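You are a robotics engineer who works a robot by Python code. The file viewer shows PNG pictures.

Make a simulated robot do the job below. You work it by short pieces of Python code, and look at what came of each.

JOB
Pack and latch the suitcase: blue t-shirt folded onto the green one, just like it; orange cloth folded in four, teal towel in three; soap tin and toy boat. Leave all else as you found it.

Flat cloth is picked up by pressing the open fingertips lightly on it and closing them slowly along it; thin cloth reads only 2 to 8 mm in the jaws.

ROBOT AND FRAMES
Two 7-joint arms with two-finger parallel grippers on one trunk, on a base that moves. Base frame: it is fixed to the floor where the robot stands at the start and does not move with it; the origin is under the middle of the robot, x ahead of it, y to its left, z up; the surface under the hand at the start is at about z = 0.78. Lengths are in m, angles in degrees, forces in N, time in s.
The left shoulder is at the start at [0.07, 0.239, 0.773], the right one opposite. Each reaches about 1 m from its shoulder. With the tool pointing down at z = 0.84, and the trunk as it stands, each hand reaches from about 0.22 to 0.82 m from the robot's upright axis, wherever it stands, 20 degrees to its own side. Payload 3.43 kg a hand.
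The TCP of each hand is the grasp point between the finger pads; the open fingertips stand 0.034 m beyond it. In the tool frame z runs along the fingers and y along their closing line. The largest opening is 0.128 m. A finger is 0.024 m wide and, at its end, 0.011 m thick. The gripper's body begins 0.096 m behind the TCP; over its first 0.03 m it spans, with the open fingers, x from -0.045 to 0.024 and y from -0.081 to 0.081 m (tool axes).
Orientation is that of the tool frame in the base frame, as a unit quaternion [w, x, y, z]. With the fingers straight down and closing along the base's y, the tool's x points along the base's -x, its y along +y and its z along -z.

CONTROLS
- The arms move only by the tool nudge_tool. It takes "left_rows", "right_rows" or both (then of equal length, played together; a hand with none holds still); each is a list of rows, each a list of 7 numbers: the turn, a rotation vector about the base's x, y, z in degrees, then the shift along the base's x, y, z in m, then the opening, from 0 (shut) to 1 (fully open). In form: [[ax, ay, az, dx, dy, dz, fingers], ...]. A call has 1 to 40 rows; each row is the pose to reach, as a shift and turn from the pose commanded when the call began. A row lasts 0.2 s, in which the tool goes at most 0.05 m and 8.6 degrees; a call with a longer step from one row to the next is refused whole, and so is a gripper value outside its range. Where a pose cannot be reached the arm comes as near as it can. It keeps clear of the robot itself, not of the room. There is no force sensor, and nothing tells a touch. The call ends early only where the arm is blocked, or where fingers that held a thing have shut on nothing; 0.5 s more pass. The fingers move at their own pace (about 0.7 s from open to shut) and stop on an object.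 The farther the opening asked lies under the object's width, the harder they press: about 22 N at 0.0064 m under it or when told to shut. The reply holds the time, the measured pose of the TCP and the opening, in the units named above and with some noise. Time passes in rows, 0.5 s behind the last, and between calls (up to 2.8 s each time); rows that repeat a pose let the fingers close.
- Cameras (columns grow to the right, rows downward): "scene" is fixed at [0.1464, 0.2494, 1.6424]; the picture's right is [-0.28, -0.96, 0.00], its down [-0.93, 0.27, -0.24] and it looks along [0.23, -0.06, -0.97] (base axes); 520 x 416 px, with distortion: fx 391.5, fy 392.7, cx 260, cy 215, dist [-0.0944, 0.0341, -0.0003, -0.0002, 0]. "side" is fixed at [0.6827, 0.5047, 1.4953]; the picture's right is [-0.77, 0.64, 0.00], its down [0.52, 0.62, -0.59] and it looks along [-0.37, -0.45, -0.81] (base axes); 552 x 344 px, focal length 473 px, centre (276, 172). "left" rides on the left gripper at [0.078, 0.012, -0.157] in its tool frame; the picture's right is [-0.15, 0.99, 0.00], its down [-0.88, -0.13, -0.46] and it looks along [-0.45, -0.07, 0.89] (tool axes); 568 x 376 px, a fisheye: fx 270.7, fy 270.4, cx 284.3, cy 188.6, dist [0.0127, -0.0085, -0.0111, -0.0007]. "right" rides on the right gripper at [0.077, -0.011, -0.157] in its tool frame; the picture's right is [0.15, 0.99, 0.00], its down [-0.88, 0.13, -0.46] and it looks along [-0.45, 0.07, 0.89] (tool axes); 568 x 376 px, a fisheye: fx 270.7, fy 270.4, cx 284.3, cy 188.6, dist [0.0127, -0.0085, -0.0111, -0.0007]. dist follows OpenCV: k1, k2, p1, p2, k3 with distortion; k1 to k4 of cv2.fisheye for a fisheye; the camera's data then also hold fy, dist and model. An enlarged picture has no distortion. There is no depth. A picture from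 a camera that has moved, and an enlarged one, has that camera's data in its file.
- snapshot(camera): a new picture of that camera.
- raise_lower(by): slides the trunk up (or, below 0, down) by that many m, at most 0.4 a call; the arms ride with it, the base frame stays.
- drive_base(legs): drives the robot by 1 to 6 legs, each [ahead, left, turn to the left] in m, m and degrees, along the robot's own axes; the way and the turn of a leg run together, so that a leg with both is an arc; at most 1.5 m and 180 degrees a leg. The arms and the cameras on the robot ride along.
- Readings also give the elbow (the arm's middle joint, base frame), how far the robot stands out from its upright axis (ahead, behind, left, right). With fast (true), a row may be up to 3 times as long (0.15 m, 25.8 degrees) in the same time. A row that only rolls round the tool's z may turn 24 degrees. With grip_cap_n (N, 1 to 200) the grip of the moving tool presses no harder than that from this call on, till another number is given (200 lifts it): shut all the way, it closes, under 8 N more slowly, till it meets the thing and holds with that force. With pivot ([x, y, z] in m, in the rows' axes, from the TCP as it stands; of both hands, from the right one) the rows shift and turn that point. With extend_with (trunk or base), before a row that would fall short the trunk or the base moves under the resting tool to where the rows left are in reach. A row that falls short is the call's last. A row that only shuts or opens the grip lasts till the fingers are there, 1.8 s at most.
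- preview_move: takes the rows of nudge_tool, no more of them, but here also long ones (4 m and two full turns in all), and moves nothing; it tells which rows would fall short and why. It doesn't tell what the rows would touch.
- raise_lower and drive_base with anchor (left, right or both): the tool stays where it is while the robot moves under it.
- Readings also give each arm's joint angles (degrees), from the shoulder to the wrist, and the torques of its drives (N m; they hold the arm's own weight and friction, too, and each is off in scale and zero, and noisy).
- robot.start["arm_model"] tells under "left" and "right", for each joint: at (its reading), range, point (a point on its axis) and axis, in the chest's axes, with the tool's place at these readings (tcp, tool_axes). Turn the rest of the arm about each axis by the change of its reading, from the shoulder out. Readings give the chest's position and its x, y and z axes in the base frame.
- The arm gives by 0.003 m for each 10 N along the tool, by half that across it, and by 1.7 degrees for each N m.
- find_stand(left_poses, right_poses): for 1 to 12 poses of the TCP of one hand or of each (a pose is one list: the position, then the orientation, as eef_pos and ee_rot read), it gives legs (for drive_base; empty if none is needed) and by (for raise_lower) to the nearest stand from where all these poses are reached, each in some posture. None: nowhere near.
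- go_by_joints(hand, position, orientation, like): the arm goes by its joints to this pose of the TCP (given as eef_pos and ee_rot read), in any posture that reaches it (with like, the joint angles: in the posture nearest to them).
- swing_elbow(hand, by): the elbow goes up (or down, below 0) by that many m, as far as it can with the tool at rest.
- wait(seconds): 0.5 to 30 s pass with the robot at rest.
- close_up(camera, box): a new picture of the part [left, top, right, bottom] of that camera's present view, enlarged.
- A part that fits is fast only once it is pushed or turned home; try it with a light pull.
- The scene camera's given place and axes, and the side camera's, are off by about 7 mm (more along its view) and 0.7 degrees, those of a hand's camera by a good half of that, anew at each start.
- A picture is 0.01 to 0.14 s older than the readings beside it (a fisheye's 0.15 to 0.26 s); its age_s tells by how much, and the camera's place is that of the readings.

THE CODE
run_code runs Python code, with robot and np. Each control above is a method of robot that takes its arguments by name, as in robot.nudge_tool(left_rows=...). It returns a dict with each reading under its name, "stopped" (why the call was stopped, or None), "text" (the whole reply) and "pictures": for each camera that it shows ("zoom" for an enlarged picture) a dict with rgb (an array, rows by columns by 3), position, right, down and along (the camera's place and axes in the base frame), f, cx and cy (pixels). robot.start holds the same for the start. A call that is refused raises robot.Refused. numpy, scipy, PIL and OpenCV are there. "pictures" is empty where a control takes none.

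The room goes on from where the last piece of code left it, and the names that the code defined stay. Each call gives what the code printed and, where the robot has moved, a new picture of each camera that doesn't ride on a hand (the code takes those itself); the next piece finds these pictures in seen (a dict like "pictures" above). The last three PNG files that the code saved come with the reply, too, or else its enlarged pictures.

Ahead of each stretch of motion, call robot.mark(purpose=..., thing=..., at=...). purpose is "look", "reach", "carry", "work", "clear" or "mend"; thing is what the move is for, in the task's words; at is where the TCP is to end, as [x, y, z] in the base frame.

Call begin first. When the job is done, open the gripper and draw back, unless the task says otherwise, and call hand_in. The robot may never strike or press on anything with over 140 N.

Request:
begin()

```text
The code runs in /workdir/runs/start0.
clock: 0.0
left_eef_pos: [0.4069, 0.3927, 0.994]
left_ee_rot: [-0.002, 0.0, 1.0, -0.001]
left_gripper_width: 0.1281
left_joint angles: [168.8, 48.1, -130.0, 90.7, 136.8, -115.2, 35.1]
left_joint torques: [10.65, -15.13, 6.58, -5.35, 0.15, 0.08, 0.09]
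left_elbow: [0.15, 0.542, 1.067]
right_eef_pos: [0.5969, 0.0842, 0.9436]
right_ee_rot: [0.0, 0.001, 1.0, -0.001]
right_gripper_width: 0.1281
right_joint angles: [137.4, -9.6, -117.6, 42.2, 145.7, -104.6, 47.3]
right_joint torques: [22.96, 8.41, 2.33, -5.68, 0.01, -0.01, -0.31]
right_elbow: [0.364, -0.139, 1.07]
trunk travel left (down, up): [-0.253, 0.687]
robot x, y, heading: [0.001, -0.0016, 0.0]
stands out: [0.65, 0.3, 0.63, 0.31]
chest position: [0.0025, 0.0015, 0.7725]
chest axes: [[1.0, -0.0001, -0.0032], [0.0, 1.0, -0.002], [0.0032, 0.002, 1.0]]
at 0 s; pictures: scene, side
```

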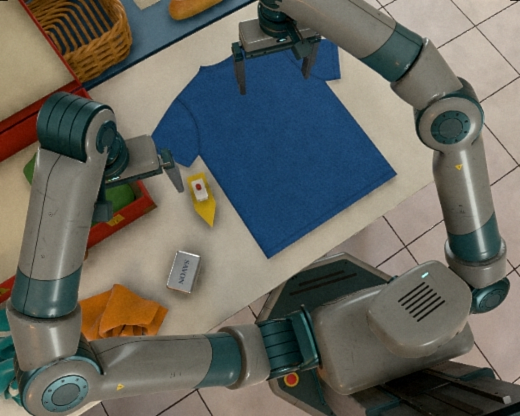

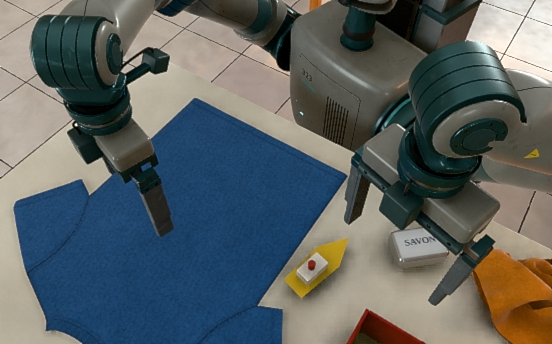

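```python
from PIL import Image
import cv2, json
print(robot.start.keys())
print(robot.start['arm_model'])
def save(p,name,scale=1):
    im=Image.fromarray(p['rgb'])
    if scale!=1: im=im.resize((int(im.width*scale),int(im.height*scale)),Image.LANCZOS)
    im.save(name)
L=robot.snapshot(camera='left'); R=robot.snapshot(camera='right')
print(L['text'])
for k,v in L['pictures']['left'].items():
    if k!='rgb': print(k,v)
save(L['pictures']['left'],'l.png',2); save(R['pictures']['right'],'r.png',2)
save(robot.start['pictures']['scene'],'s.png',2)
```

```text
dict_keys(['stopped', 'text', 'clock', 'left_eef_pos', 'left_ee_rot', 'left_gripper_width', 'left_joint angles', 'left_joint torques', 'left_elbow', 'right_eef_pos', 'right_ee_rot', 'right_gripper_width', 'right_joint angles', 'right_joint torques', 'right_elbow', 'trunk travel left (down, up)', 'robot x, y, heading', 'stands out', 'chest position', 'chest axes', 'pictures', 'arm_model'])
{'left': {'at': [168.77, 48.14, -130.02, 90.7, 136.83, -115.2, 35.08], 'range': [[-66.0, 170.0], [-23.0, 147.0], [-147.0, 147.0], [2.0, 144.0], [-164.0, 164.0], [-115.0, 115.0], [-172.0, 172.0]], 'point': [[0.0675, 0.1618, 0.0009], [0.0675, 0.2379, 0.001], [0.084, 0.3335, 0.0854], [0.1465, 0.5397, 0.2965], [0.2306, 0.5076, 0.3641], [0.3997, 0.3884, 0.4619], [0.3999, 0.3885, 0.4069]], 'axis': [[0.0, -1.0, -0.002], [-0.9815, -0.0004, 0.1917], [-0.1279, -0.7434, -0.6565], [0.6598, 0.4304, -0.616], [-0.7389, 0.521, -0.4274], [-0.5749, -0.8182, -0.0034], [-0.0035, -0.0018, 1.0]], 'slides': [False, False, False, False, False, False, False], 'tcp': [0.4005, 0.3888, 0.2259], 'tool_axes': [[-1.0, 0.0002, -0.0035], [0.0002, 1.0, 0.0018], [0.0035, 0.0018, -1.0]]}, 'right': {'at': [137.43, -9.63, -117.57, 42.18, 145.7, -104.64, 47.31], 'range':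 [[-66.0, 170.0], [-23.0, 147.0], [-147.0, 147.0], [2.0, 144.0], [-164.0, 164.0], [-115.0, 115.0], [-172.0, 172.0]], 'point': [[0.0675, -0.1648, 0.0002], [0.0675, -0.241, 0.0001], [0.153, -0.2197, 0.0937], [0.3602, -0.1414, 0.2985], [0.4394, -0.0824, 0.3524], [0.5894, 0.0801, 0.4115], [0.5897, 0.0802, 0.3565]], 'axis': [[0.0, -1.0, -0.002], [0.7386, 0.0013, -0.6741], [0.6646, 0.1658, 0.7285], [-0.7069, 0.4553, 0.5413], [0.655, 0.7102, 0.2581], [0.7344, -0.6787, 0.0038], [0.0065, 0.0014, -1.0]], 'slides': [False, False, False, False, False, False, False], 'tcp': [0.5909, 0.0805, 0.1755], 'tool_axes': [[-1.0, 0.0009, -0.0065], [0.0009, 1.0, 0.0014], [0.0065, 0.0014, -1.0]]}}
taken
position [0.3292 0.4049 1.1517]
right [ 1.476e-01  9.891e-01 -8.000e-04]
down [ 0.882  -0.1312  0.4526]
along [ 0.4476 -0.0675 -0.8917]
f 270.7
cx 284.3
cy 188.6
fy 270.4
dist [ 0.0127 -0.0085 -0.0111 -0.0007]
model fisheye
age_s 0.183
at 0 s; pictures: l.png, r.png, s.png
```

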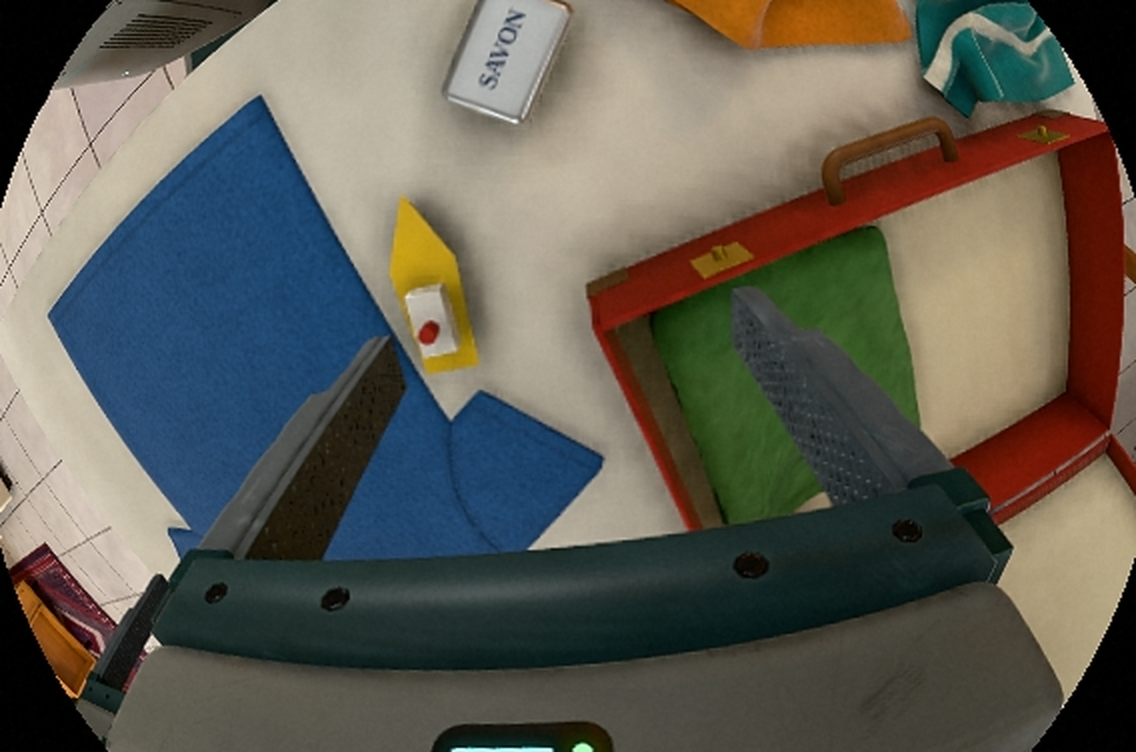

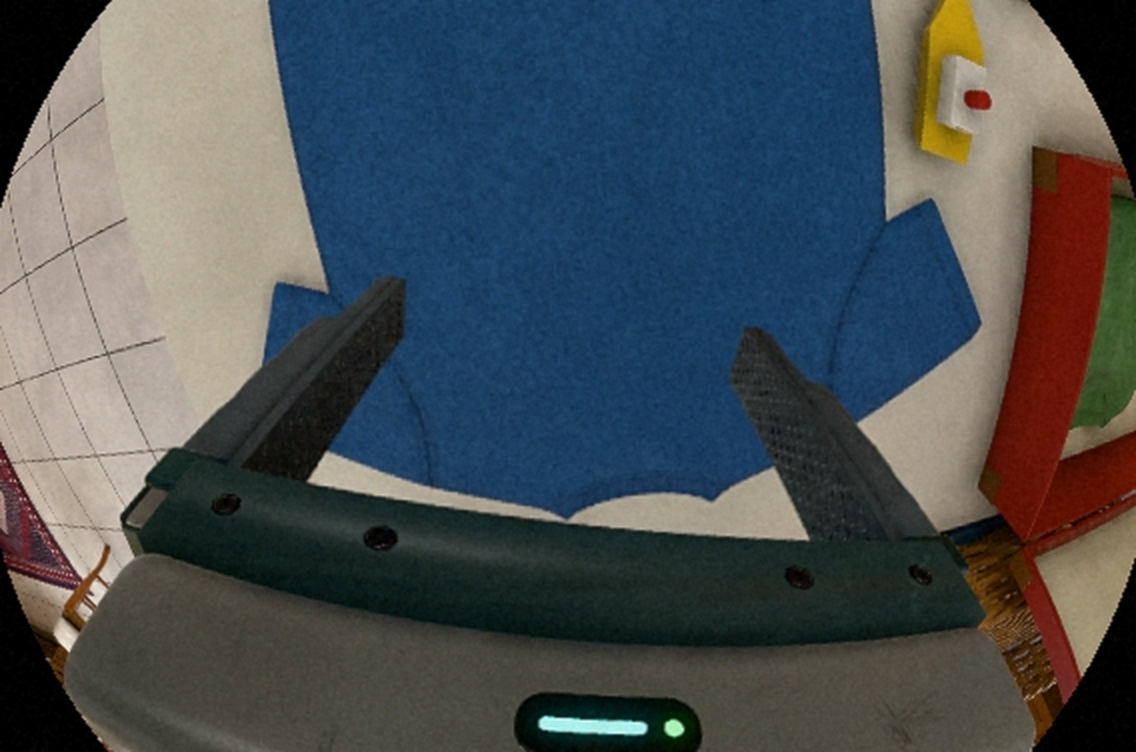

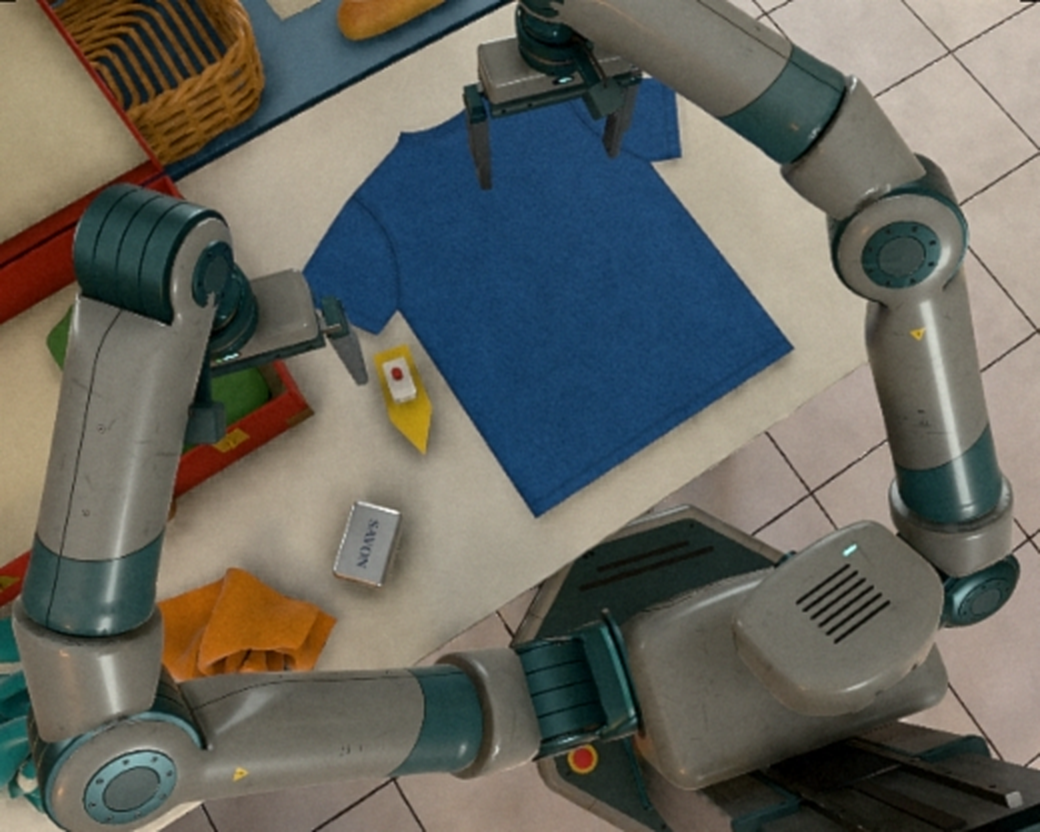

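```python
from scipy.spatial.transform import Rotation as Rot
def project(p,P):
    P=np.atleast_2d(np.asarray(P,float))
    d=P-np.array(p['position'])
    X=d@np.array(p['right']);Y=d@np.array(p['down']);Z=d@np.array(p['along'])
    fx=p['f'];fy=p.get('fy',fx);dist=p.get('dist')
    if p.get('model')=='fisheye':
        r=np.hypot(X,Y);th=np.arctan2(r,Z);k=dist
        td=th*(1+k[0]*th**2+k[1]*th**4+k[2]*th**6+k[3]*th**8)
        s=td/np.maximum(r,1e-9);u=fx*X*s+p['cx'];v=fy*Y*s+p['cy']
        bad=th>1.35
    else:
        Zs=np.where(Z>1e-3,Z,1e-3)
        x=X/Zs;y=Y/Zs;r2=x*x+y*y
        bad=(Z<1e-3)|(r2>1.5)
        if dist is not None and len(dist):
            k1,k2,p1,p2,k3=dist
            ra=1+k1*r2+k2*r2**2+k3*r2**3
            x,y=x*ra+2*p1*x*y+p2*(r2+2*x*x),y*ra+p1*(r2+2*y*y)+2*p2*x*y
        u=fx*x+p['cx'];v=fy*y+p['cy']
    u=np.where(bad,-1e4,u)
    return np.stack([u,v],-1)
def ray(p,uv):
    uv=np.atleast_2d(np.asarray(uv,float))
    fx=p['f'];fy=p.get('fy',fx);dist=p.get('dist')
    K=np.array([[fx,0,p['cx']],[0,fy,p['cy']],[0,0,1.]])
    if p.get('model')=='fisheye':
        x=(uv[:,0]-p['cx'])/fx;y=(uv[:,1]-p['cy'])/fy;td=np.hypot(x,y);th=td.copy();k=dist
        for _ in range(20):
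            th=td/(1+k[0]*th**2+k[1]*th**4+k[2]*th**6+k[3]*th**8)
        s=np.sin(th)/np.maximum(td,1e-9);c=np.stack([x*s,y*s,np.cos(th)],-1)
    else:
        if dist is not None and len(dist):
            n=cv2.undistortPoints(uv.reshape(-1,1,2),K,np.array(dist,float)).reshape(-1,2)
        else: n=np.stack([(uv[:,0]-p['cx'])/fx,(uv[:,1]-p['cy'])/fy],-1)
        c=np.c_[n,np.ones(len(n))]
    M=np.array([p['right'],p['down'],p['along']])
    d=c@M
    return d/np.linalg.norm(d,axis=1,keepdims=True)
def bp(p,uv,z=0.78):
    d=ray(p,uv);o=np.array(p['position']);t=(z-o[2])/d[:,2]
    r=o+d*t[:,None]
    return r[0] if len(r)==1 else r
def tri(*obs):
    A=np.zeros((3,3));b=np.zeros(3);ds=[]
    for p,uv in obs:
        d=ray(p,uv)[0];o=np.array(p['position']);M=np.eye(3)-np.outer(d,d);A+=M;b+=M@o;ds.append((o,M))
    X=np.linalg.solve(A,b)
    return X.round(4),[round(float(np.linalg.norm(M@(X-o))),4) for o,M in ds]
def ortho(p,z=0.78,xr=(0.0,0.9),yr=(-0.4,1.0),res=0.00125,grid=0.1,name=None):
    # up = +x, left = +y
    xs=np.arange(xr[1],xr[0],-res);ys=np.arange(yr[1],yr[0],-res)
    Xg,Yg=np.meshgrid(xs,ys,indexing='ij')
    uv=project(p,np.stack([Xg.ravel(),Yg.ravel(),np.full(Xg.size,z)],-1)).reshape(*Xg.shape,2).astype(np.float32)
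    im=cv2.remap(p['rgb'],uv[...,0],uv[...,1],cv2.INTER_CUBIC)
    im=np.ascontiguousarray(im)
    if grid:
        ov=im.copy()
        for x in np.arange(np.ceil(xr[0]/grid-1e-6)*grid,xr[1],grid):
            r=int(round((xr[1]-x)/res));cv2.line(ov,(0,r),(im.shape[1],r),(255,255,255),1)
        for y in np.arange(np.ceil(yr[0]/grid-1e-6)*grid,yr[1],grid):
            c=int(round((yr[1]-y)/res));cv2.line(ov,(c,0),(c,im.shape[0]),(255,255,255),1)
        im=cv2.addWeighted(ov,0.35,im,0.65,0)
        for x in np.arange(np.ceil(xr[0]/grid-1e-6)*grid,xr[1],grid):
            r=int(round((xr[1]-x)/res));cv2.putText(im,'%.2f'%x,(2,r-2),0,0.42,(255,255,0),1)
        for y in np.arange(np.ceil(yr[0]/grid-1e-6)*grid,yr[1],grid):
            c=int(round((yr[1]-y)/res));cv2.putText(im,'%.2f'%y,(c+2,12),0,0.42,(255,255,0),1)
    if name: Image.fromarray(im).save(name)
    return im
S0=robot.start['pictures']['scene'];D0=robot.start['pictures']['side'];L0=L['pictures']['left'];R0=R['pictures']['right']
print({k:v for k,v in S0.items() if k!='rgb'})
print({k:v for k,v in D0.items() if k!='rgb'})
ortho(S0,name='a.png');ortho(L0,name='b.png');ortho(D0,name='c.png');
```

```text
{'position': array([0.1464, 0.2494, 1.6424]), 'right': array([-0.275 , -0.9614,  0.    ]), 'down': array([-0.9343,  0.2673, -0.2358]), 'along': array([ 0.2267, -0.0648, -0.9718]), 'f': 391.5, 'cx': 260.0, 'cy': 215.0, 'fy': 392.7, 'dist': array([-0.0944,  0.0341, -0.0003, -0.0002,  0.    ]), 'model': 'radial', 'age_s': 0.051}
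{'position': array([0.6827, 0.5047, 1.4953]), 'right': array([-0.7686,  0.6397,  0.    ]), 'down': array([ 0.5184,  0.6229, -0.5859]), 'along': array([-0.3748, -0.4503, -0.8104]), 'f': 472.6, 'cx': 276.0, 'cy': 172.0, 'age_s': 0.041}
at 0 s; pictures: a.png, b.png, c.png
```

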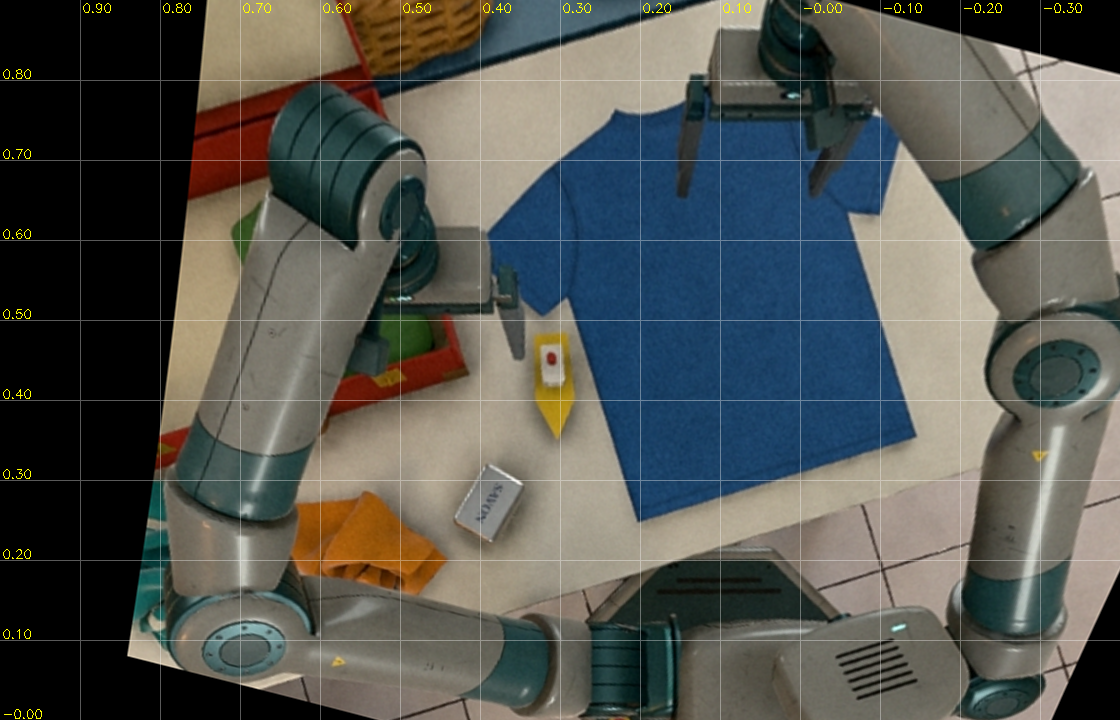

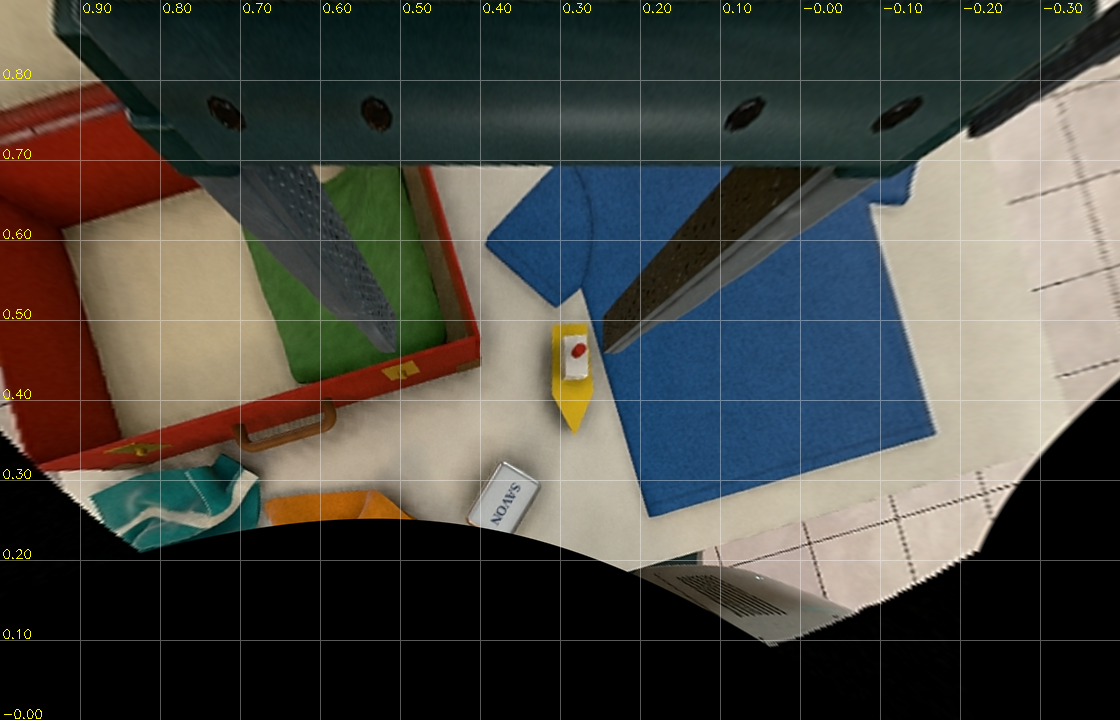

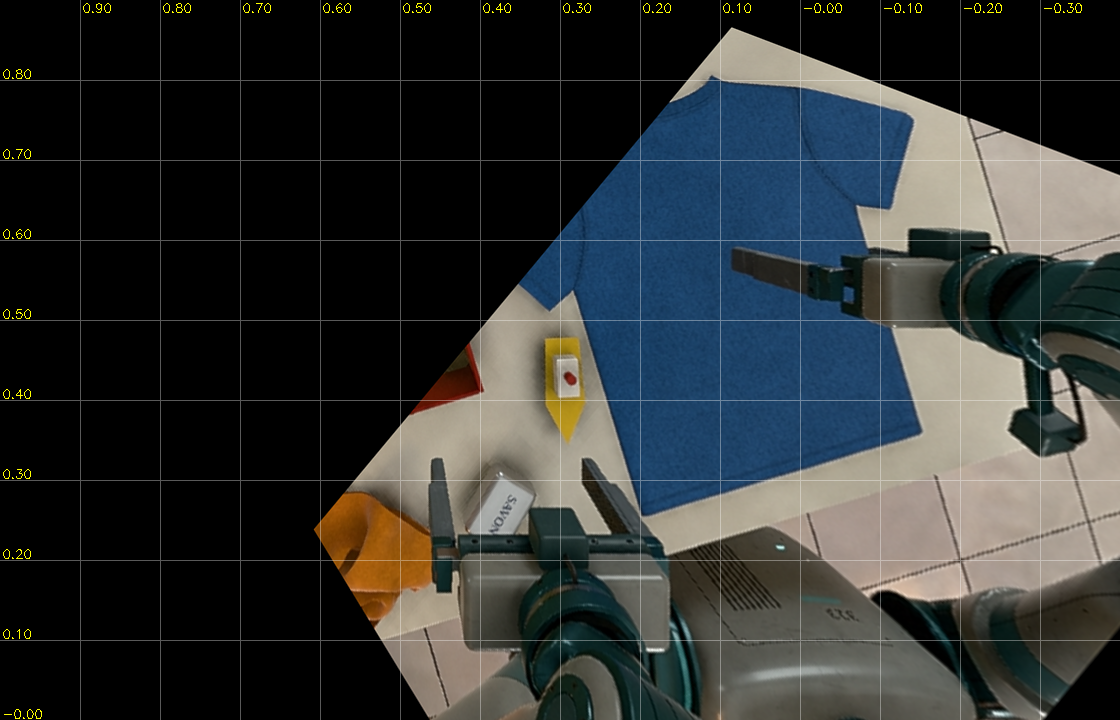

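```python
def cu(cam,box,name=None):
    r=robot.close_up(camera=cam,box=list(box));p=r['pictures']['zoom']
    if name: save(p,name)
    return p
z1=cu('left',[290,40,568,280],'a.png'); print(z1['rgb'].shape,{k:v for k,v in z1.items() if k!='rgb'})
z2=cu('left',[320,0,568,110],'b.png')
z3=cu('scene',[0,260,200,416],'c.png')
```

```text
(568, 568, 3) {'position': array([0.3292, 0.4049, 1.1517]), 'right': array([ 1.476e-01,  9.891e-01, -8.000e-04]), 'down': array([ 0.882 , -0.1312,  0.4526]), 'along': array([ 0.4476, -0.0675, -0.8917]), 'f': 132.4, 'cx': 283.8, 'cy': 283.8, 'age_s': 0.183}
at 0 s; pictures: a.png, b.png, c.png
```

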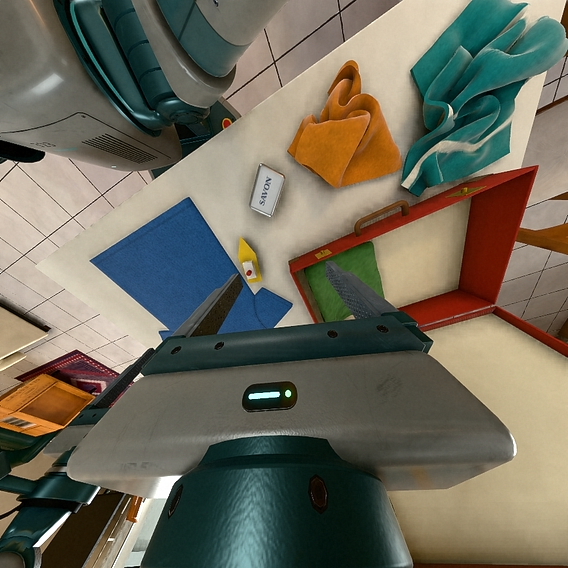

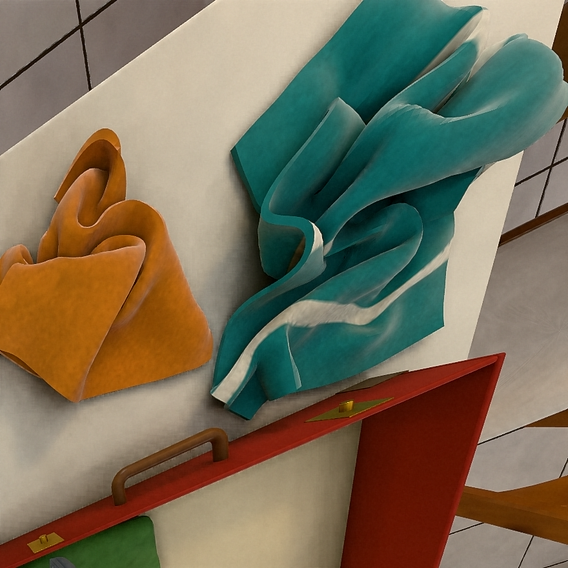

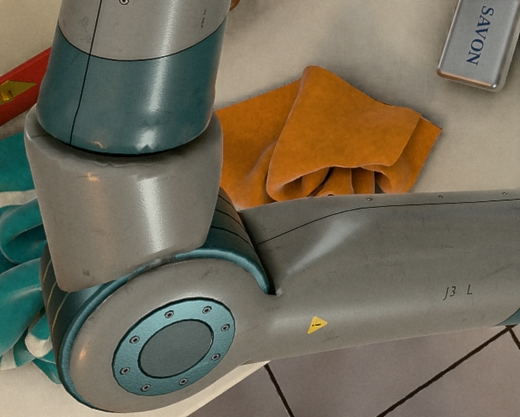

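```python
print({k:v for k,v in z2.items() if k!='rgb'})
print({k:v for k,v in z3.items() if k!='rgb'})
ortho(z1,xr=(-0.15,0.9),yr=(-0.35,1.15),name='a.png')
zr=cu('right',[0,0,568,376],'b.png');print({k:v for k,v in zr.items() if k!='rgb'})
z4=cu('left',[300,100,480,280],'c.png');print({k:v for k,v in z4.items() if k!='rgb'})
```

```text
{'position': array([0.3292, 0.4049, 1.1517]), 'right': array([ 1.476e-01,  9.891e-01, -8.000e-04]), 'down': array([ 0.882 , -0.1312,  0.4526]), 'along': array([ 0.4476, -0.0675, -0.8917]), 'f': 282.8, 'cx': -38.8, 'cy': 606.4, 'age_s': 0.183}
{'position': array([0.1464, 0.2494, 1.6424]), 'right': array([-0.275 , -0.9614,  0.    ]), 'down': array([-0.9343,  0.2673, -0.2358]), 'along': array([ 0.2267, -0.0648, -0.9718]), 'f': 950.0, 'cx': 666.0, 'cy': -102.9, 'age_s': 0.051}
{'position': array([0.5192, 0.0727, 1.1002]), 'right': array([-1.448e-01,  9.895e-01, -5.000e-04]), 'down': array([0.8809, 0.1291, 0.4553]), 'along': array([ 0.4505,  0.0654, -0.8904]), 'f': 132.4, 'cx': 283.8, 'cy': 283.8, 'age_s': 0.215}
{'position': array([0.3292, 0.4049, 1.1517]), 'right': array([ 1.476e-01,  9.891e-01, -8.000e-04]), 'down': array([ 0.882 , -0.1312,  0.4526]), 'along': array([ 0.4476, -0.0675, -0.8917]), 'f': 654.0, 'cx': -38.1, 'cy': 279.0, 'age_s': 0.183}
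at 0 s; pictures: a.png, b.png, c.png
```

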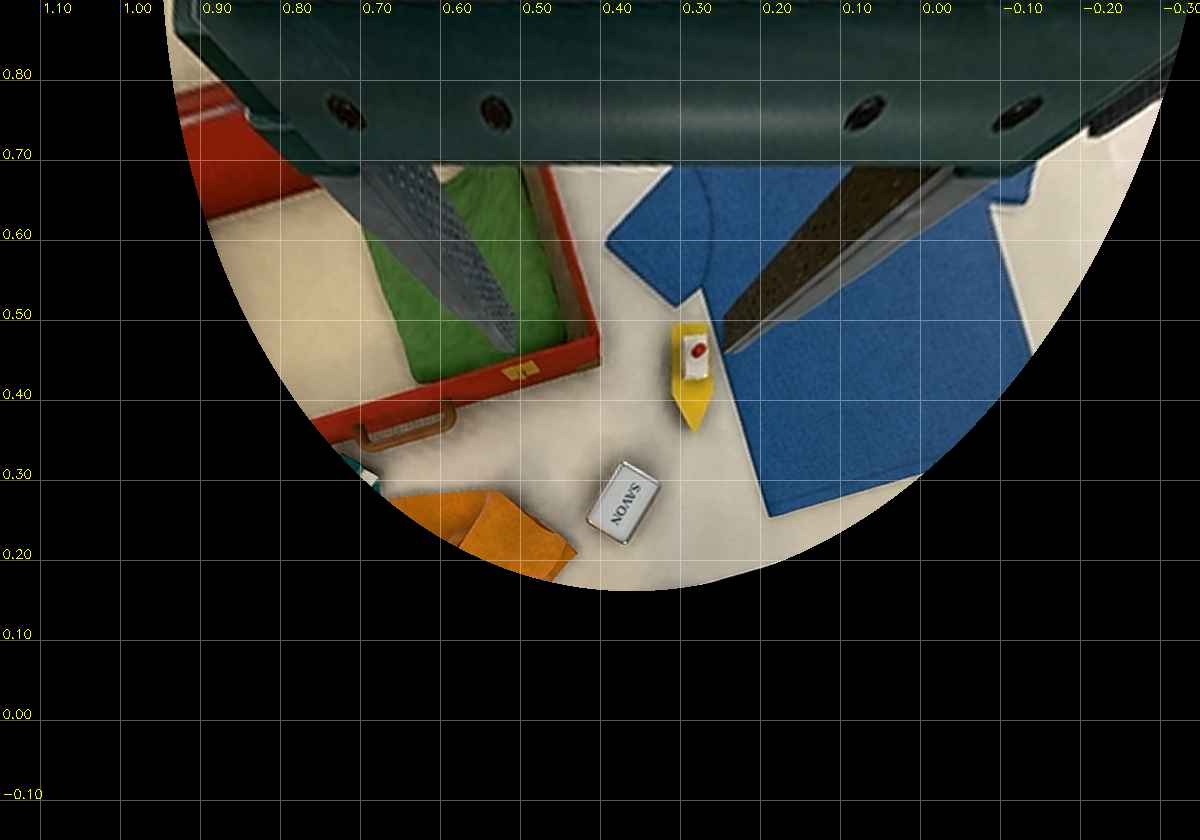

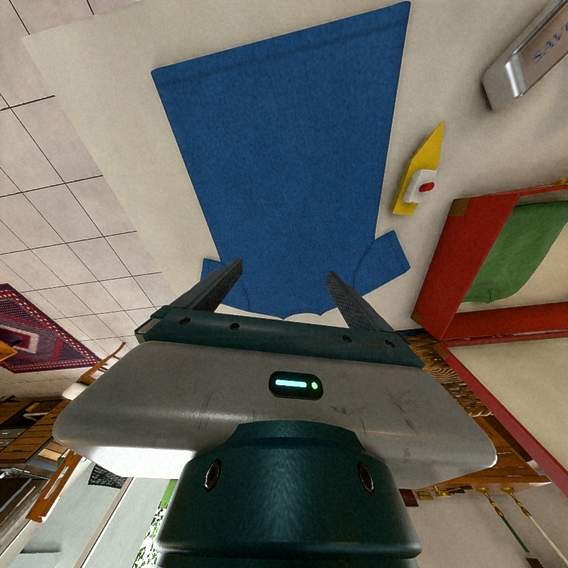

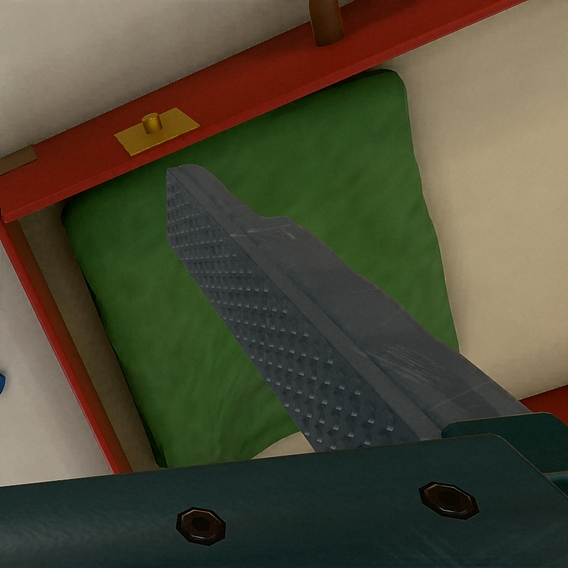

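```python
_old=project
def project(p,P):
    if p.get('dist') is None:
        P=np.atleast_2d(np.asarray(P,float));d=P-np.array(p['position'])
        X=d@np.array(p['right']);Y=d@np.array(p['down']);Z=d@np.array(p['along'])
        Zs=np.maximum(Z,1e-3)
        return np.stack([np.where(Z<1e-3,-1e4,p['f']*X/Zs+p['cx']),p['f']*Y/Zs+p['cy']],-1)
    return _old(p,P)
def blue_mask(im):
    im=im.astype(float);return ((im[...,2]>im[...,0]*1.6)&(im[...,2]>im[...,1]*1.25)&(im[...,2]>45)).astype(np.uint8)
def poly(p,eps=2.0,mask=blue_mask):
    m=mask(cv2.GaussianBlur(p['rgb'],(3,3),0));cs,_=cv2.findContours(m,cv2.RETR_EXTERNAL,cv2.CHAIN_APPROX_NONE)
    c=max(cs,key=cv2.contourArea);return cv2.approxPolyDP(c,eps,True).reshape(-1,2)
for n,p in [('S',S0),('D',D0),('L',z1),('R',zr),('Lf',L0),('Rf',R0)]:
    q=poly(p);print(n)
    for uv,X in zip(q,bp(p,q,0.782)):print('  ',uv,X[:2].round(3))
```

```text
S
   [326  39] [ 0.751 -0.102]
   [319  41] [ 0.75  -0.082]
   [315  63] [ 0.689 -0.051]
   [308  78] [ 0.652 -0.02 ]
   [305  78] [ 0.654 -0.013]
   [301  71] [ 0.676 -0.01 ]
   [303  59] [ 0.709 -0.025]
   [297  59] [ 0.713 -0.011]
   [291  49] [ 0.745 -0.005]
   [249  59] [0.746 0.107]
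   [244  56] [0.758 0.117]
   [241  49] [0.781 0.119]
   [245  73] [0.709 0.128]
   [243  94] [0.653 0.148]
   [237  86] [0.679 0.157]
   [232  57] [0.764 0.147]
   [213  66] [0.752 0.2  ]
   [201  67] [0.757 0.23 ]
   [198  74] [0.74  0.242]
   [172 103] [0.678 0.322]
   [152 135] [0.608 0.388]
   [158 153] [0.559 0.383]
   [161 148] [0.569 0.374]
   [166 147] [0.568 0.361]
   [177 162] [0.524 0.345]
   [187 166] [0.507 0.324]
   [198 154] [0.529 0.292]
   [202 157] [0.519 0.285]
   [268 257] [0.251 0.201]
   [394 174] [ 0.355 -0.138]
   [325  84] [ 0.625 -0.056]
   [326  79] [ 0.638 -0.063]
   [339  76] [ 0.637 -0.098]
   [336  45] [ 0.726 -0.121]
D
   [345 175] [0.259 0.195]
   [194  99] [ 0.364 -0.147]
   [152 139] [ 0.489 -0.109]
   [158 163] [ 0.511 -0.05 ]
   [153 167] [ 0.523 -0.048]
   [148 163] [ 0.525 -0.062]
   [141 166] [ 0.539 -0.065]
   [143 171] [ 0.542 -0.052]
   [153 168] [ 0.524 -0.046]
   [160 179] [ 0.527 -0.016]
   [169 207] [0.547 0.046]
   [173 228] [0.564 0.086]
   [163 235] [0.585 0.087]
   [156 234] [0.593 0.078]
   [134 181] [ 0.566 -0.043]
   [131 178] [ 0.567 -0.052]
   [124 182] [ 0.582 -0.053]
   [114 172] [ 0.585 -0.085]
   [ 89 196] [ 0.645 -0.066]
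   [ 79 180] [ 0.643 -0.11 ]
   [ 16 203] [ 0.752 -0.135]
   [ 15 214] [ 0.762 -0.114]
   [ 24 263] [ 0.787 -0.014]
   [ 45 312] [0.795 0.085]
   [ 47 329] [0.803 0.112]
   [ 64 331] [0.785 0.131]
   [ 83 343] [0.771 0.166]
   [281 343] [0.546 0.353]
   [281 310] [0.514 0.315]
   [256 305] [0.539 0.284]
L
   [189 198] [0.258 0.189]
   [ 91 260] [ 0.357 -0.16 ]
   [169 328] [ 0.636 -0.079]
   [168 331] [ 0.65  -0.091]
   [160 332] [ 0.65  -0.125]
   [163 338] [ 0.682 -0.131]
   [169 336] [ 0.675 -0.102]
   [215 288] [0.497 0.158]
   [220 287] [0.496 0.175]
   [233 273] [0.456 0.231]
   [238 272] [0.455 0.247]
R
   [408   2] [0.252 0.196]
   [158  68] [ 0.354 -0.139]
   [152  72] [ 0.359 -0.149]
   [221 259] [ 0.635 -0.067]
   [220 262] [ 0.643 -0.07 ]
   [204 259] [ 0.641 -0.108]
   [202 278] [ 0.695 -0.12 ]
   [235 258] [ 0.627 -0.033]
   [242 260] [ 0.63  -0.016]
   [242 273] [ 0.665 -0.016]
   [221 302] [ 0.765 -0.076]
   [281 317] [0.796 0.104]
   [303 311] [0.763 0.167]
   [321 313] [0.762 0.222]
   [335 306] [0.731 0.256]
   [324 285] [0.668 0.204]
   [329 271] [0.627 0.206]
   [333 271] [0.625 0.216]
   [345 284] [0.657 0.26 ]
   [363 294] [0.68  0.321]
   [408 268] [0.59  0.402]
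   [393 231] [0.513 0.319]
   [375 240] [0.537 0.288]
   [373 238] [0.534 0.281]
Lf
   [ 25 156] [ 0.357 -0.156]
   [ 52 205] [ 0.48  -0.126]
   [ 96 263] [ 0.64  -0.078]
   [ 85 265] [ 0.647 -0.124]
   [ 90 277] [ 0.687 -0.135]
   [ 99 271] [ 0.665 -0.085]
   [153 198] [0.5   0.154]
   [163 194] [0.495 0.176]
   [188 167] [0.456 0.236]
   [197 169] [0.462 0.25 ]
   [203 195] [0.507 0.247]
   [162 279] [0.689 0.09 ]
   [261 275] [0.691 0.306]
   [300 232] [0.6   0.391]
   [297 226] [0.587 0.387]
   [241 196] [0.518 0.308]
   [226 210] [0.539 0.277]
   [221 207] [0.533 0.271]
   [170 124] [0.385 0.227]
   [130  49] [0.258 0.19 ]
   [116  58] [0.263 0.162]
   [73 98] [0.295 0.053]
Rf
   [135   0] [ 0.449 -0.123]
   [146  68] [ 0.54  -0.096]
   [165 145] [ 0.639 -0.067]
   [162 147] [ 0.643 -0.072]
   [138 143] [ 0.64  -0.109]
   [132 179] [ 0.697 -0.124]
   [134 180] [ 0.698 -0.121]
   [158 158] [ 0.659 -0.079]
   [169 157] [ 0.656 -0.062]
   [189 139] [ 0.628 -0.034]
   [201 139] [ 0.626 -0.017]
   [203 143] [ 0.631 -0.015]
   [201 168] [ 0.666 -0.016]
   [164 223] [ 0.765 -0.077]
   [207 240] [ 0.785 -0.008]
   [265 251] [0.791 0.082]
   [282 258] [0.801 0.11 ]
   [297 250] [0.781 0.13 ]
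   [320 245] [0.767 0.163]
   [344 245] [0.763 0.2  ]
   [355 249] [0.769 0.22 ]
   [365 241] [0.752 0.232]
   [385 232] [0.732 0.259]
   [364 189] [0.665 0.203]
   [372 164] [0.628 0.204]
   [382 165] [0.627 0.219]
   [404 190] [0.658 0.264]
   [411 191] [0.658 0.276]
   [429 209] [0.683 0.319]
   [484 169] [0.601 0.398]
   [489 162] [0.588 0.403]
   [466 101] [0.513 0.32 ]
   [444 111] [0.536 0.287]
   [441 108] [0.533 0.281]
   [440  54] [0.465 0.261]
   [434   0] [0.396 0.24 ]
at 0 s; pictures: none, as the robot has not moved
```

```python
print('hemL',tri((S0,(268.5,258)),(D0,(346.5,175)),(z1,(189.5,197)),(zr,(410,1))))
print('hemR',tri((S0,(396,174)),(D0,(194.5,98)),(z1,(90.5,260)),(zr,(151,70))))
print('hemL hand',tri((z1,(189.5,197)),(zr,(410,1))))
print('hemR hand',tri((z1,(90.5,260)),(zr,(151,70))))
print('sleeveL',tri((L0,(301,231)),(R0,(490,162))),tri((L0,(240.5,195)),(R0,(466,99.5))),tri((L0,(225.5,210)),(R0,(443,111))))
TH=np.radians(16.5)
U=np.array([np.cos(TH),np.sin(TH),0]);V=np.array([-np.sin(TH),np.cos(TH),0]);Zv=np.array([0,0,1.])
def T(P):
    P=np.asarray(P,float);return np.stack([P@U,P@V,P@Zv],-1).round(4)
def B(u,v,z): return u*U+v*V+z*Zv
def orthoT(p,z=0.78,ur=(0.15,1.0),vr=(-0.45,1.0),res=0.00125,grid=0.1,name=None):
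    us=np.arange(ur[1],ur[0],-res);vs=np.arange(vr[1],vr[0],-res)
    Ug,Vg=np.meshgrid(us,vs,indexing='ij')
    P=Ug.ravel()[:,None]*U+Vg.ravel()[:,None]*V+z*Zv
    uv=project(p,P).reshape(*Ug.shape,2).astype(np.float32)
    im=np.ascontiguousarray(cv2.remap(p['rgb'],uv[...,0],uv[...,1],cv2.INTER_CUBIC))
    if grid:
        ov=im.copy()
        gu=np.arange(np.ceil(ur[0]/grid-1e-6)*grid,ur[1],grid);gv=np.arange(np.ceil(vr[0]/grid-1e-6)*grid,vr[1],grid)
        for x in gu:
            r=int(round((ur[1]-x)/res));cv2.line(ov,(0,r),(im.shape[1],r),(255,255,255),1)
        for y in gv:
            c=int(round((vr[1]-y)/res));cv2.line(ov,(c,0),(c,im.shape[0]),(255,255,255),1)
        im=cv2.addWeighted(ov,0.3,im,0.7,0)
        for x in gu:
            r=int(round((ur[1]-x)/res));cv2.putText(im,'%.2f'%x,(2,r-2),0,0.42,(255,255,0),1)
        for y in gv:
            c=int(round((vr[1]-y)/res));cv2.putText(im,'%.2f'%y,(c+2,12),0,0.42,(255,255,0),1)
    if name: Image.fromarray(im).save(name)
    return im
orthoT(z1,name='a.png');orthoT(zr,name='b.png');orthoT(S0,name='c.png');
```

```text
hemL (array([0.2534, 0.1969, 0.7829]), [0.0064, 0.0033, 0.0053, 0.0011])
hemR (array([ 0.3581, -0.1464,  0.7853]), [0.0065, 0.0047, 0.0054, 0.0013])
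hemL hand (array([0.2571, 0.1952, 0.7888]), [0.0001, 0.0001])
hemR hand (array([ 0.3582, -0.1473,  0.7886]), [0.0026, 0.0026])
sleeveL (array([0.5863, 0.3928, 0.7957]), [0.0016, 0.0016]) (array([0.5108, 0.3105, 0.7928]), [0.0004, 0.0004]) (array([0.5353, 0.2798, 0.7904]), [0.0008, 0.0008])
at 0 s; pictures: a.png, b.png, c.png
```

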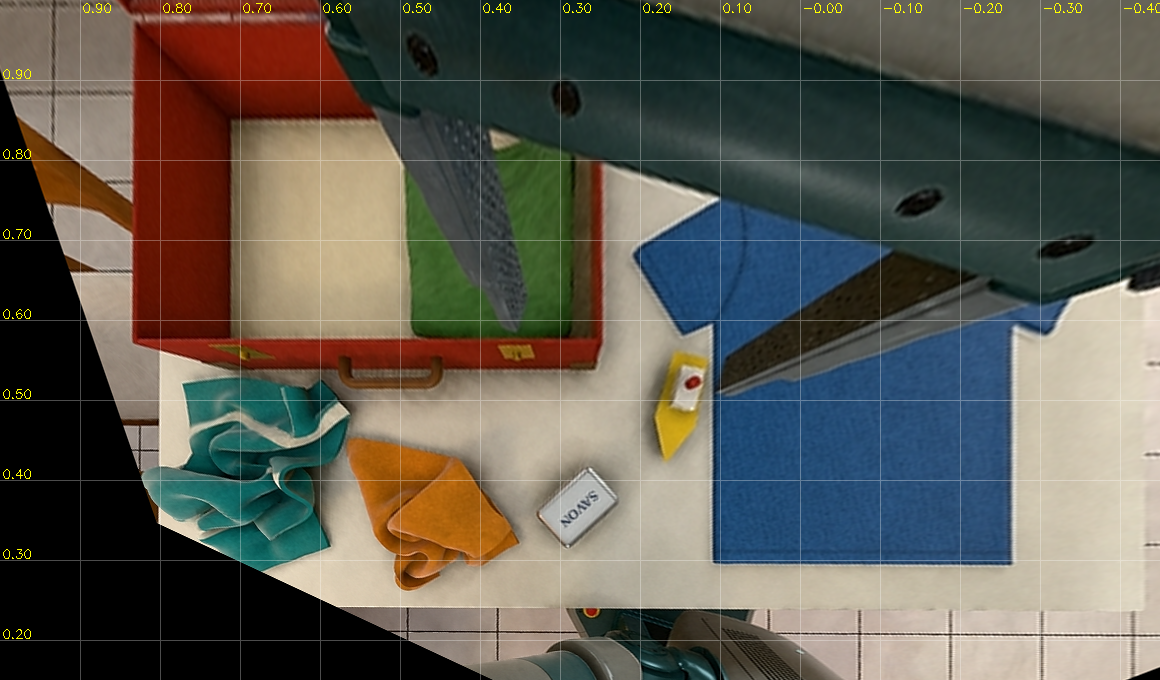

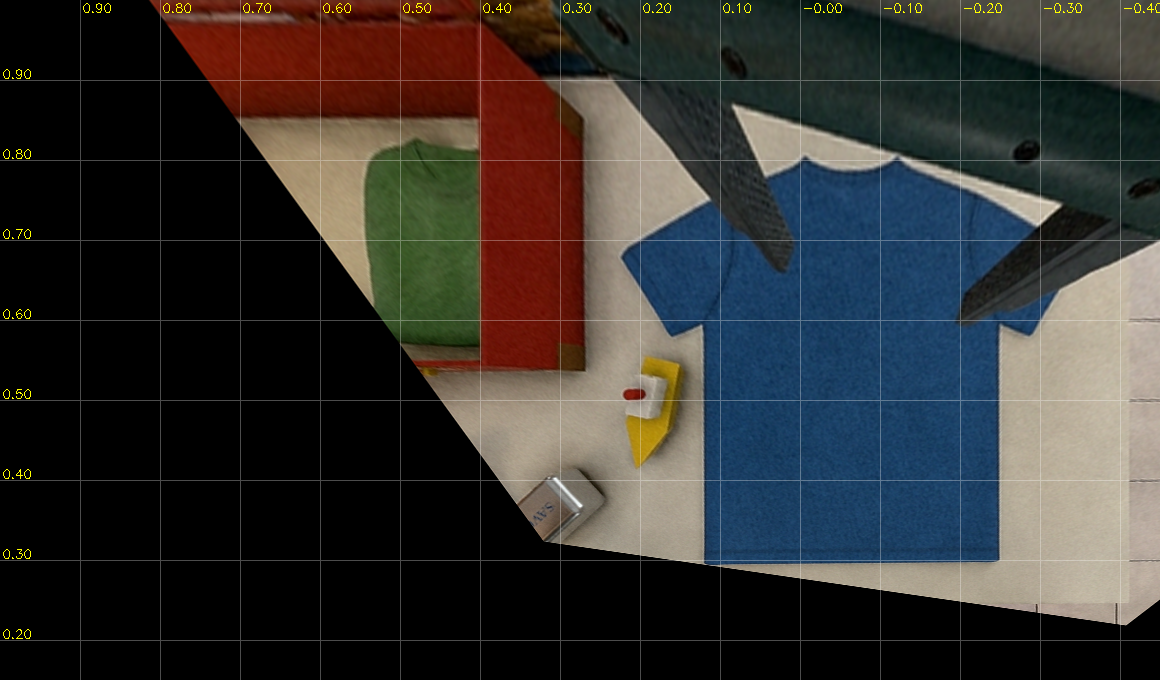

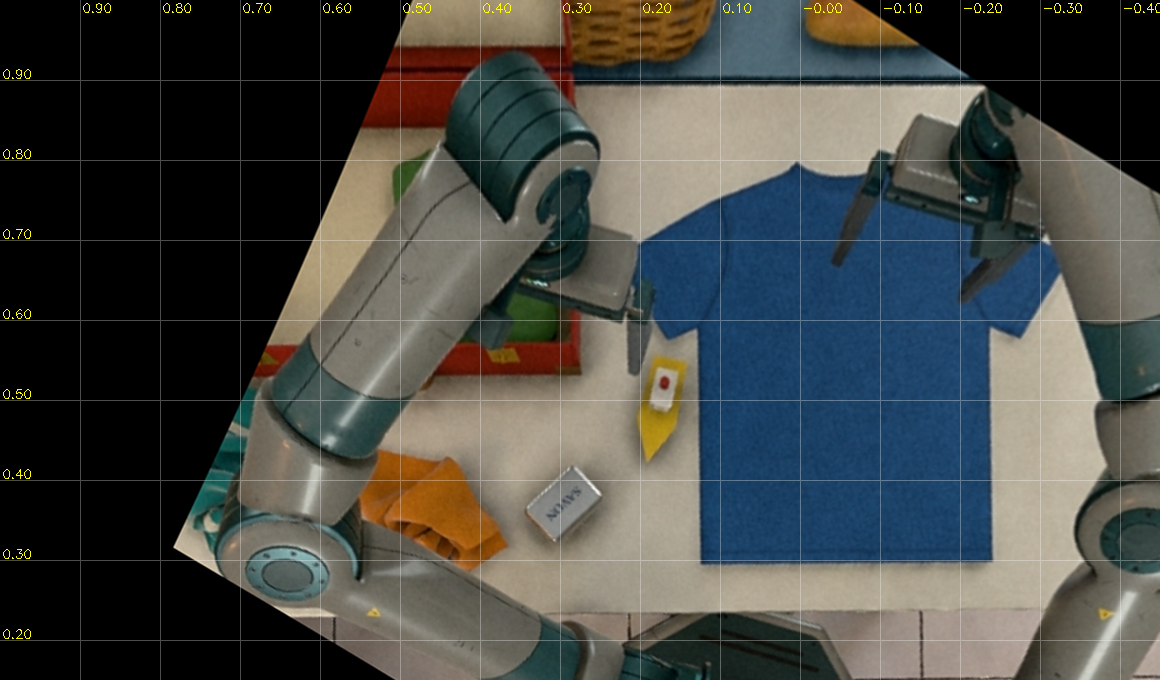

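```python
def cuP(cam,pic,pts,name=None,pad=3):
    uv=project(pic,np.array(pts));a=uv.min(0)-pad;b=uv.max(0)+pad
    H,W=pic['rgb'].shape[:2]
    box=[max(0,a[0]),max(0,a[1]),min(W,b[0]),min(H,b[1])]
    return cu(cam,[int(x) for x in box],name)
g1=cu('right',[515,90,568,230]);save(g1,'a.png',2)
g2=cu('right',[470,200,568,376]);save(g2,'b.png',2)
g3=cu('scene',[0,0,160,200]);save(g3,'c.png',2)
for g in (g1,g2,g3):print({k:v for k,v in g.items() if k in('f','cx','cy')})
```

```text
{'f': 235.5, 'cx': 62.8, 'cy': 504.8}
{'f': 271.2, 'cx': -13.8, 'cy': -13.8}
{'f': 773.6, 'cx': 557.0, 'cy': 447.0}
at 0 s; pictures: a.png, b.png, c.png
```

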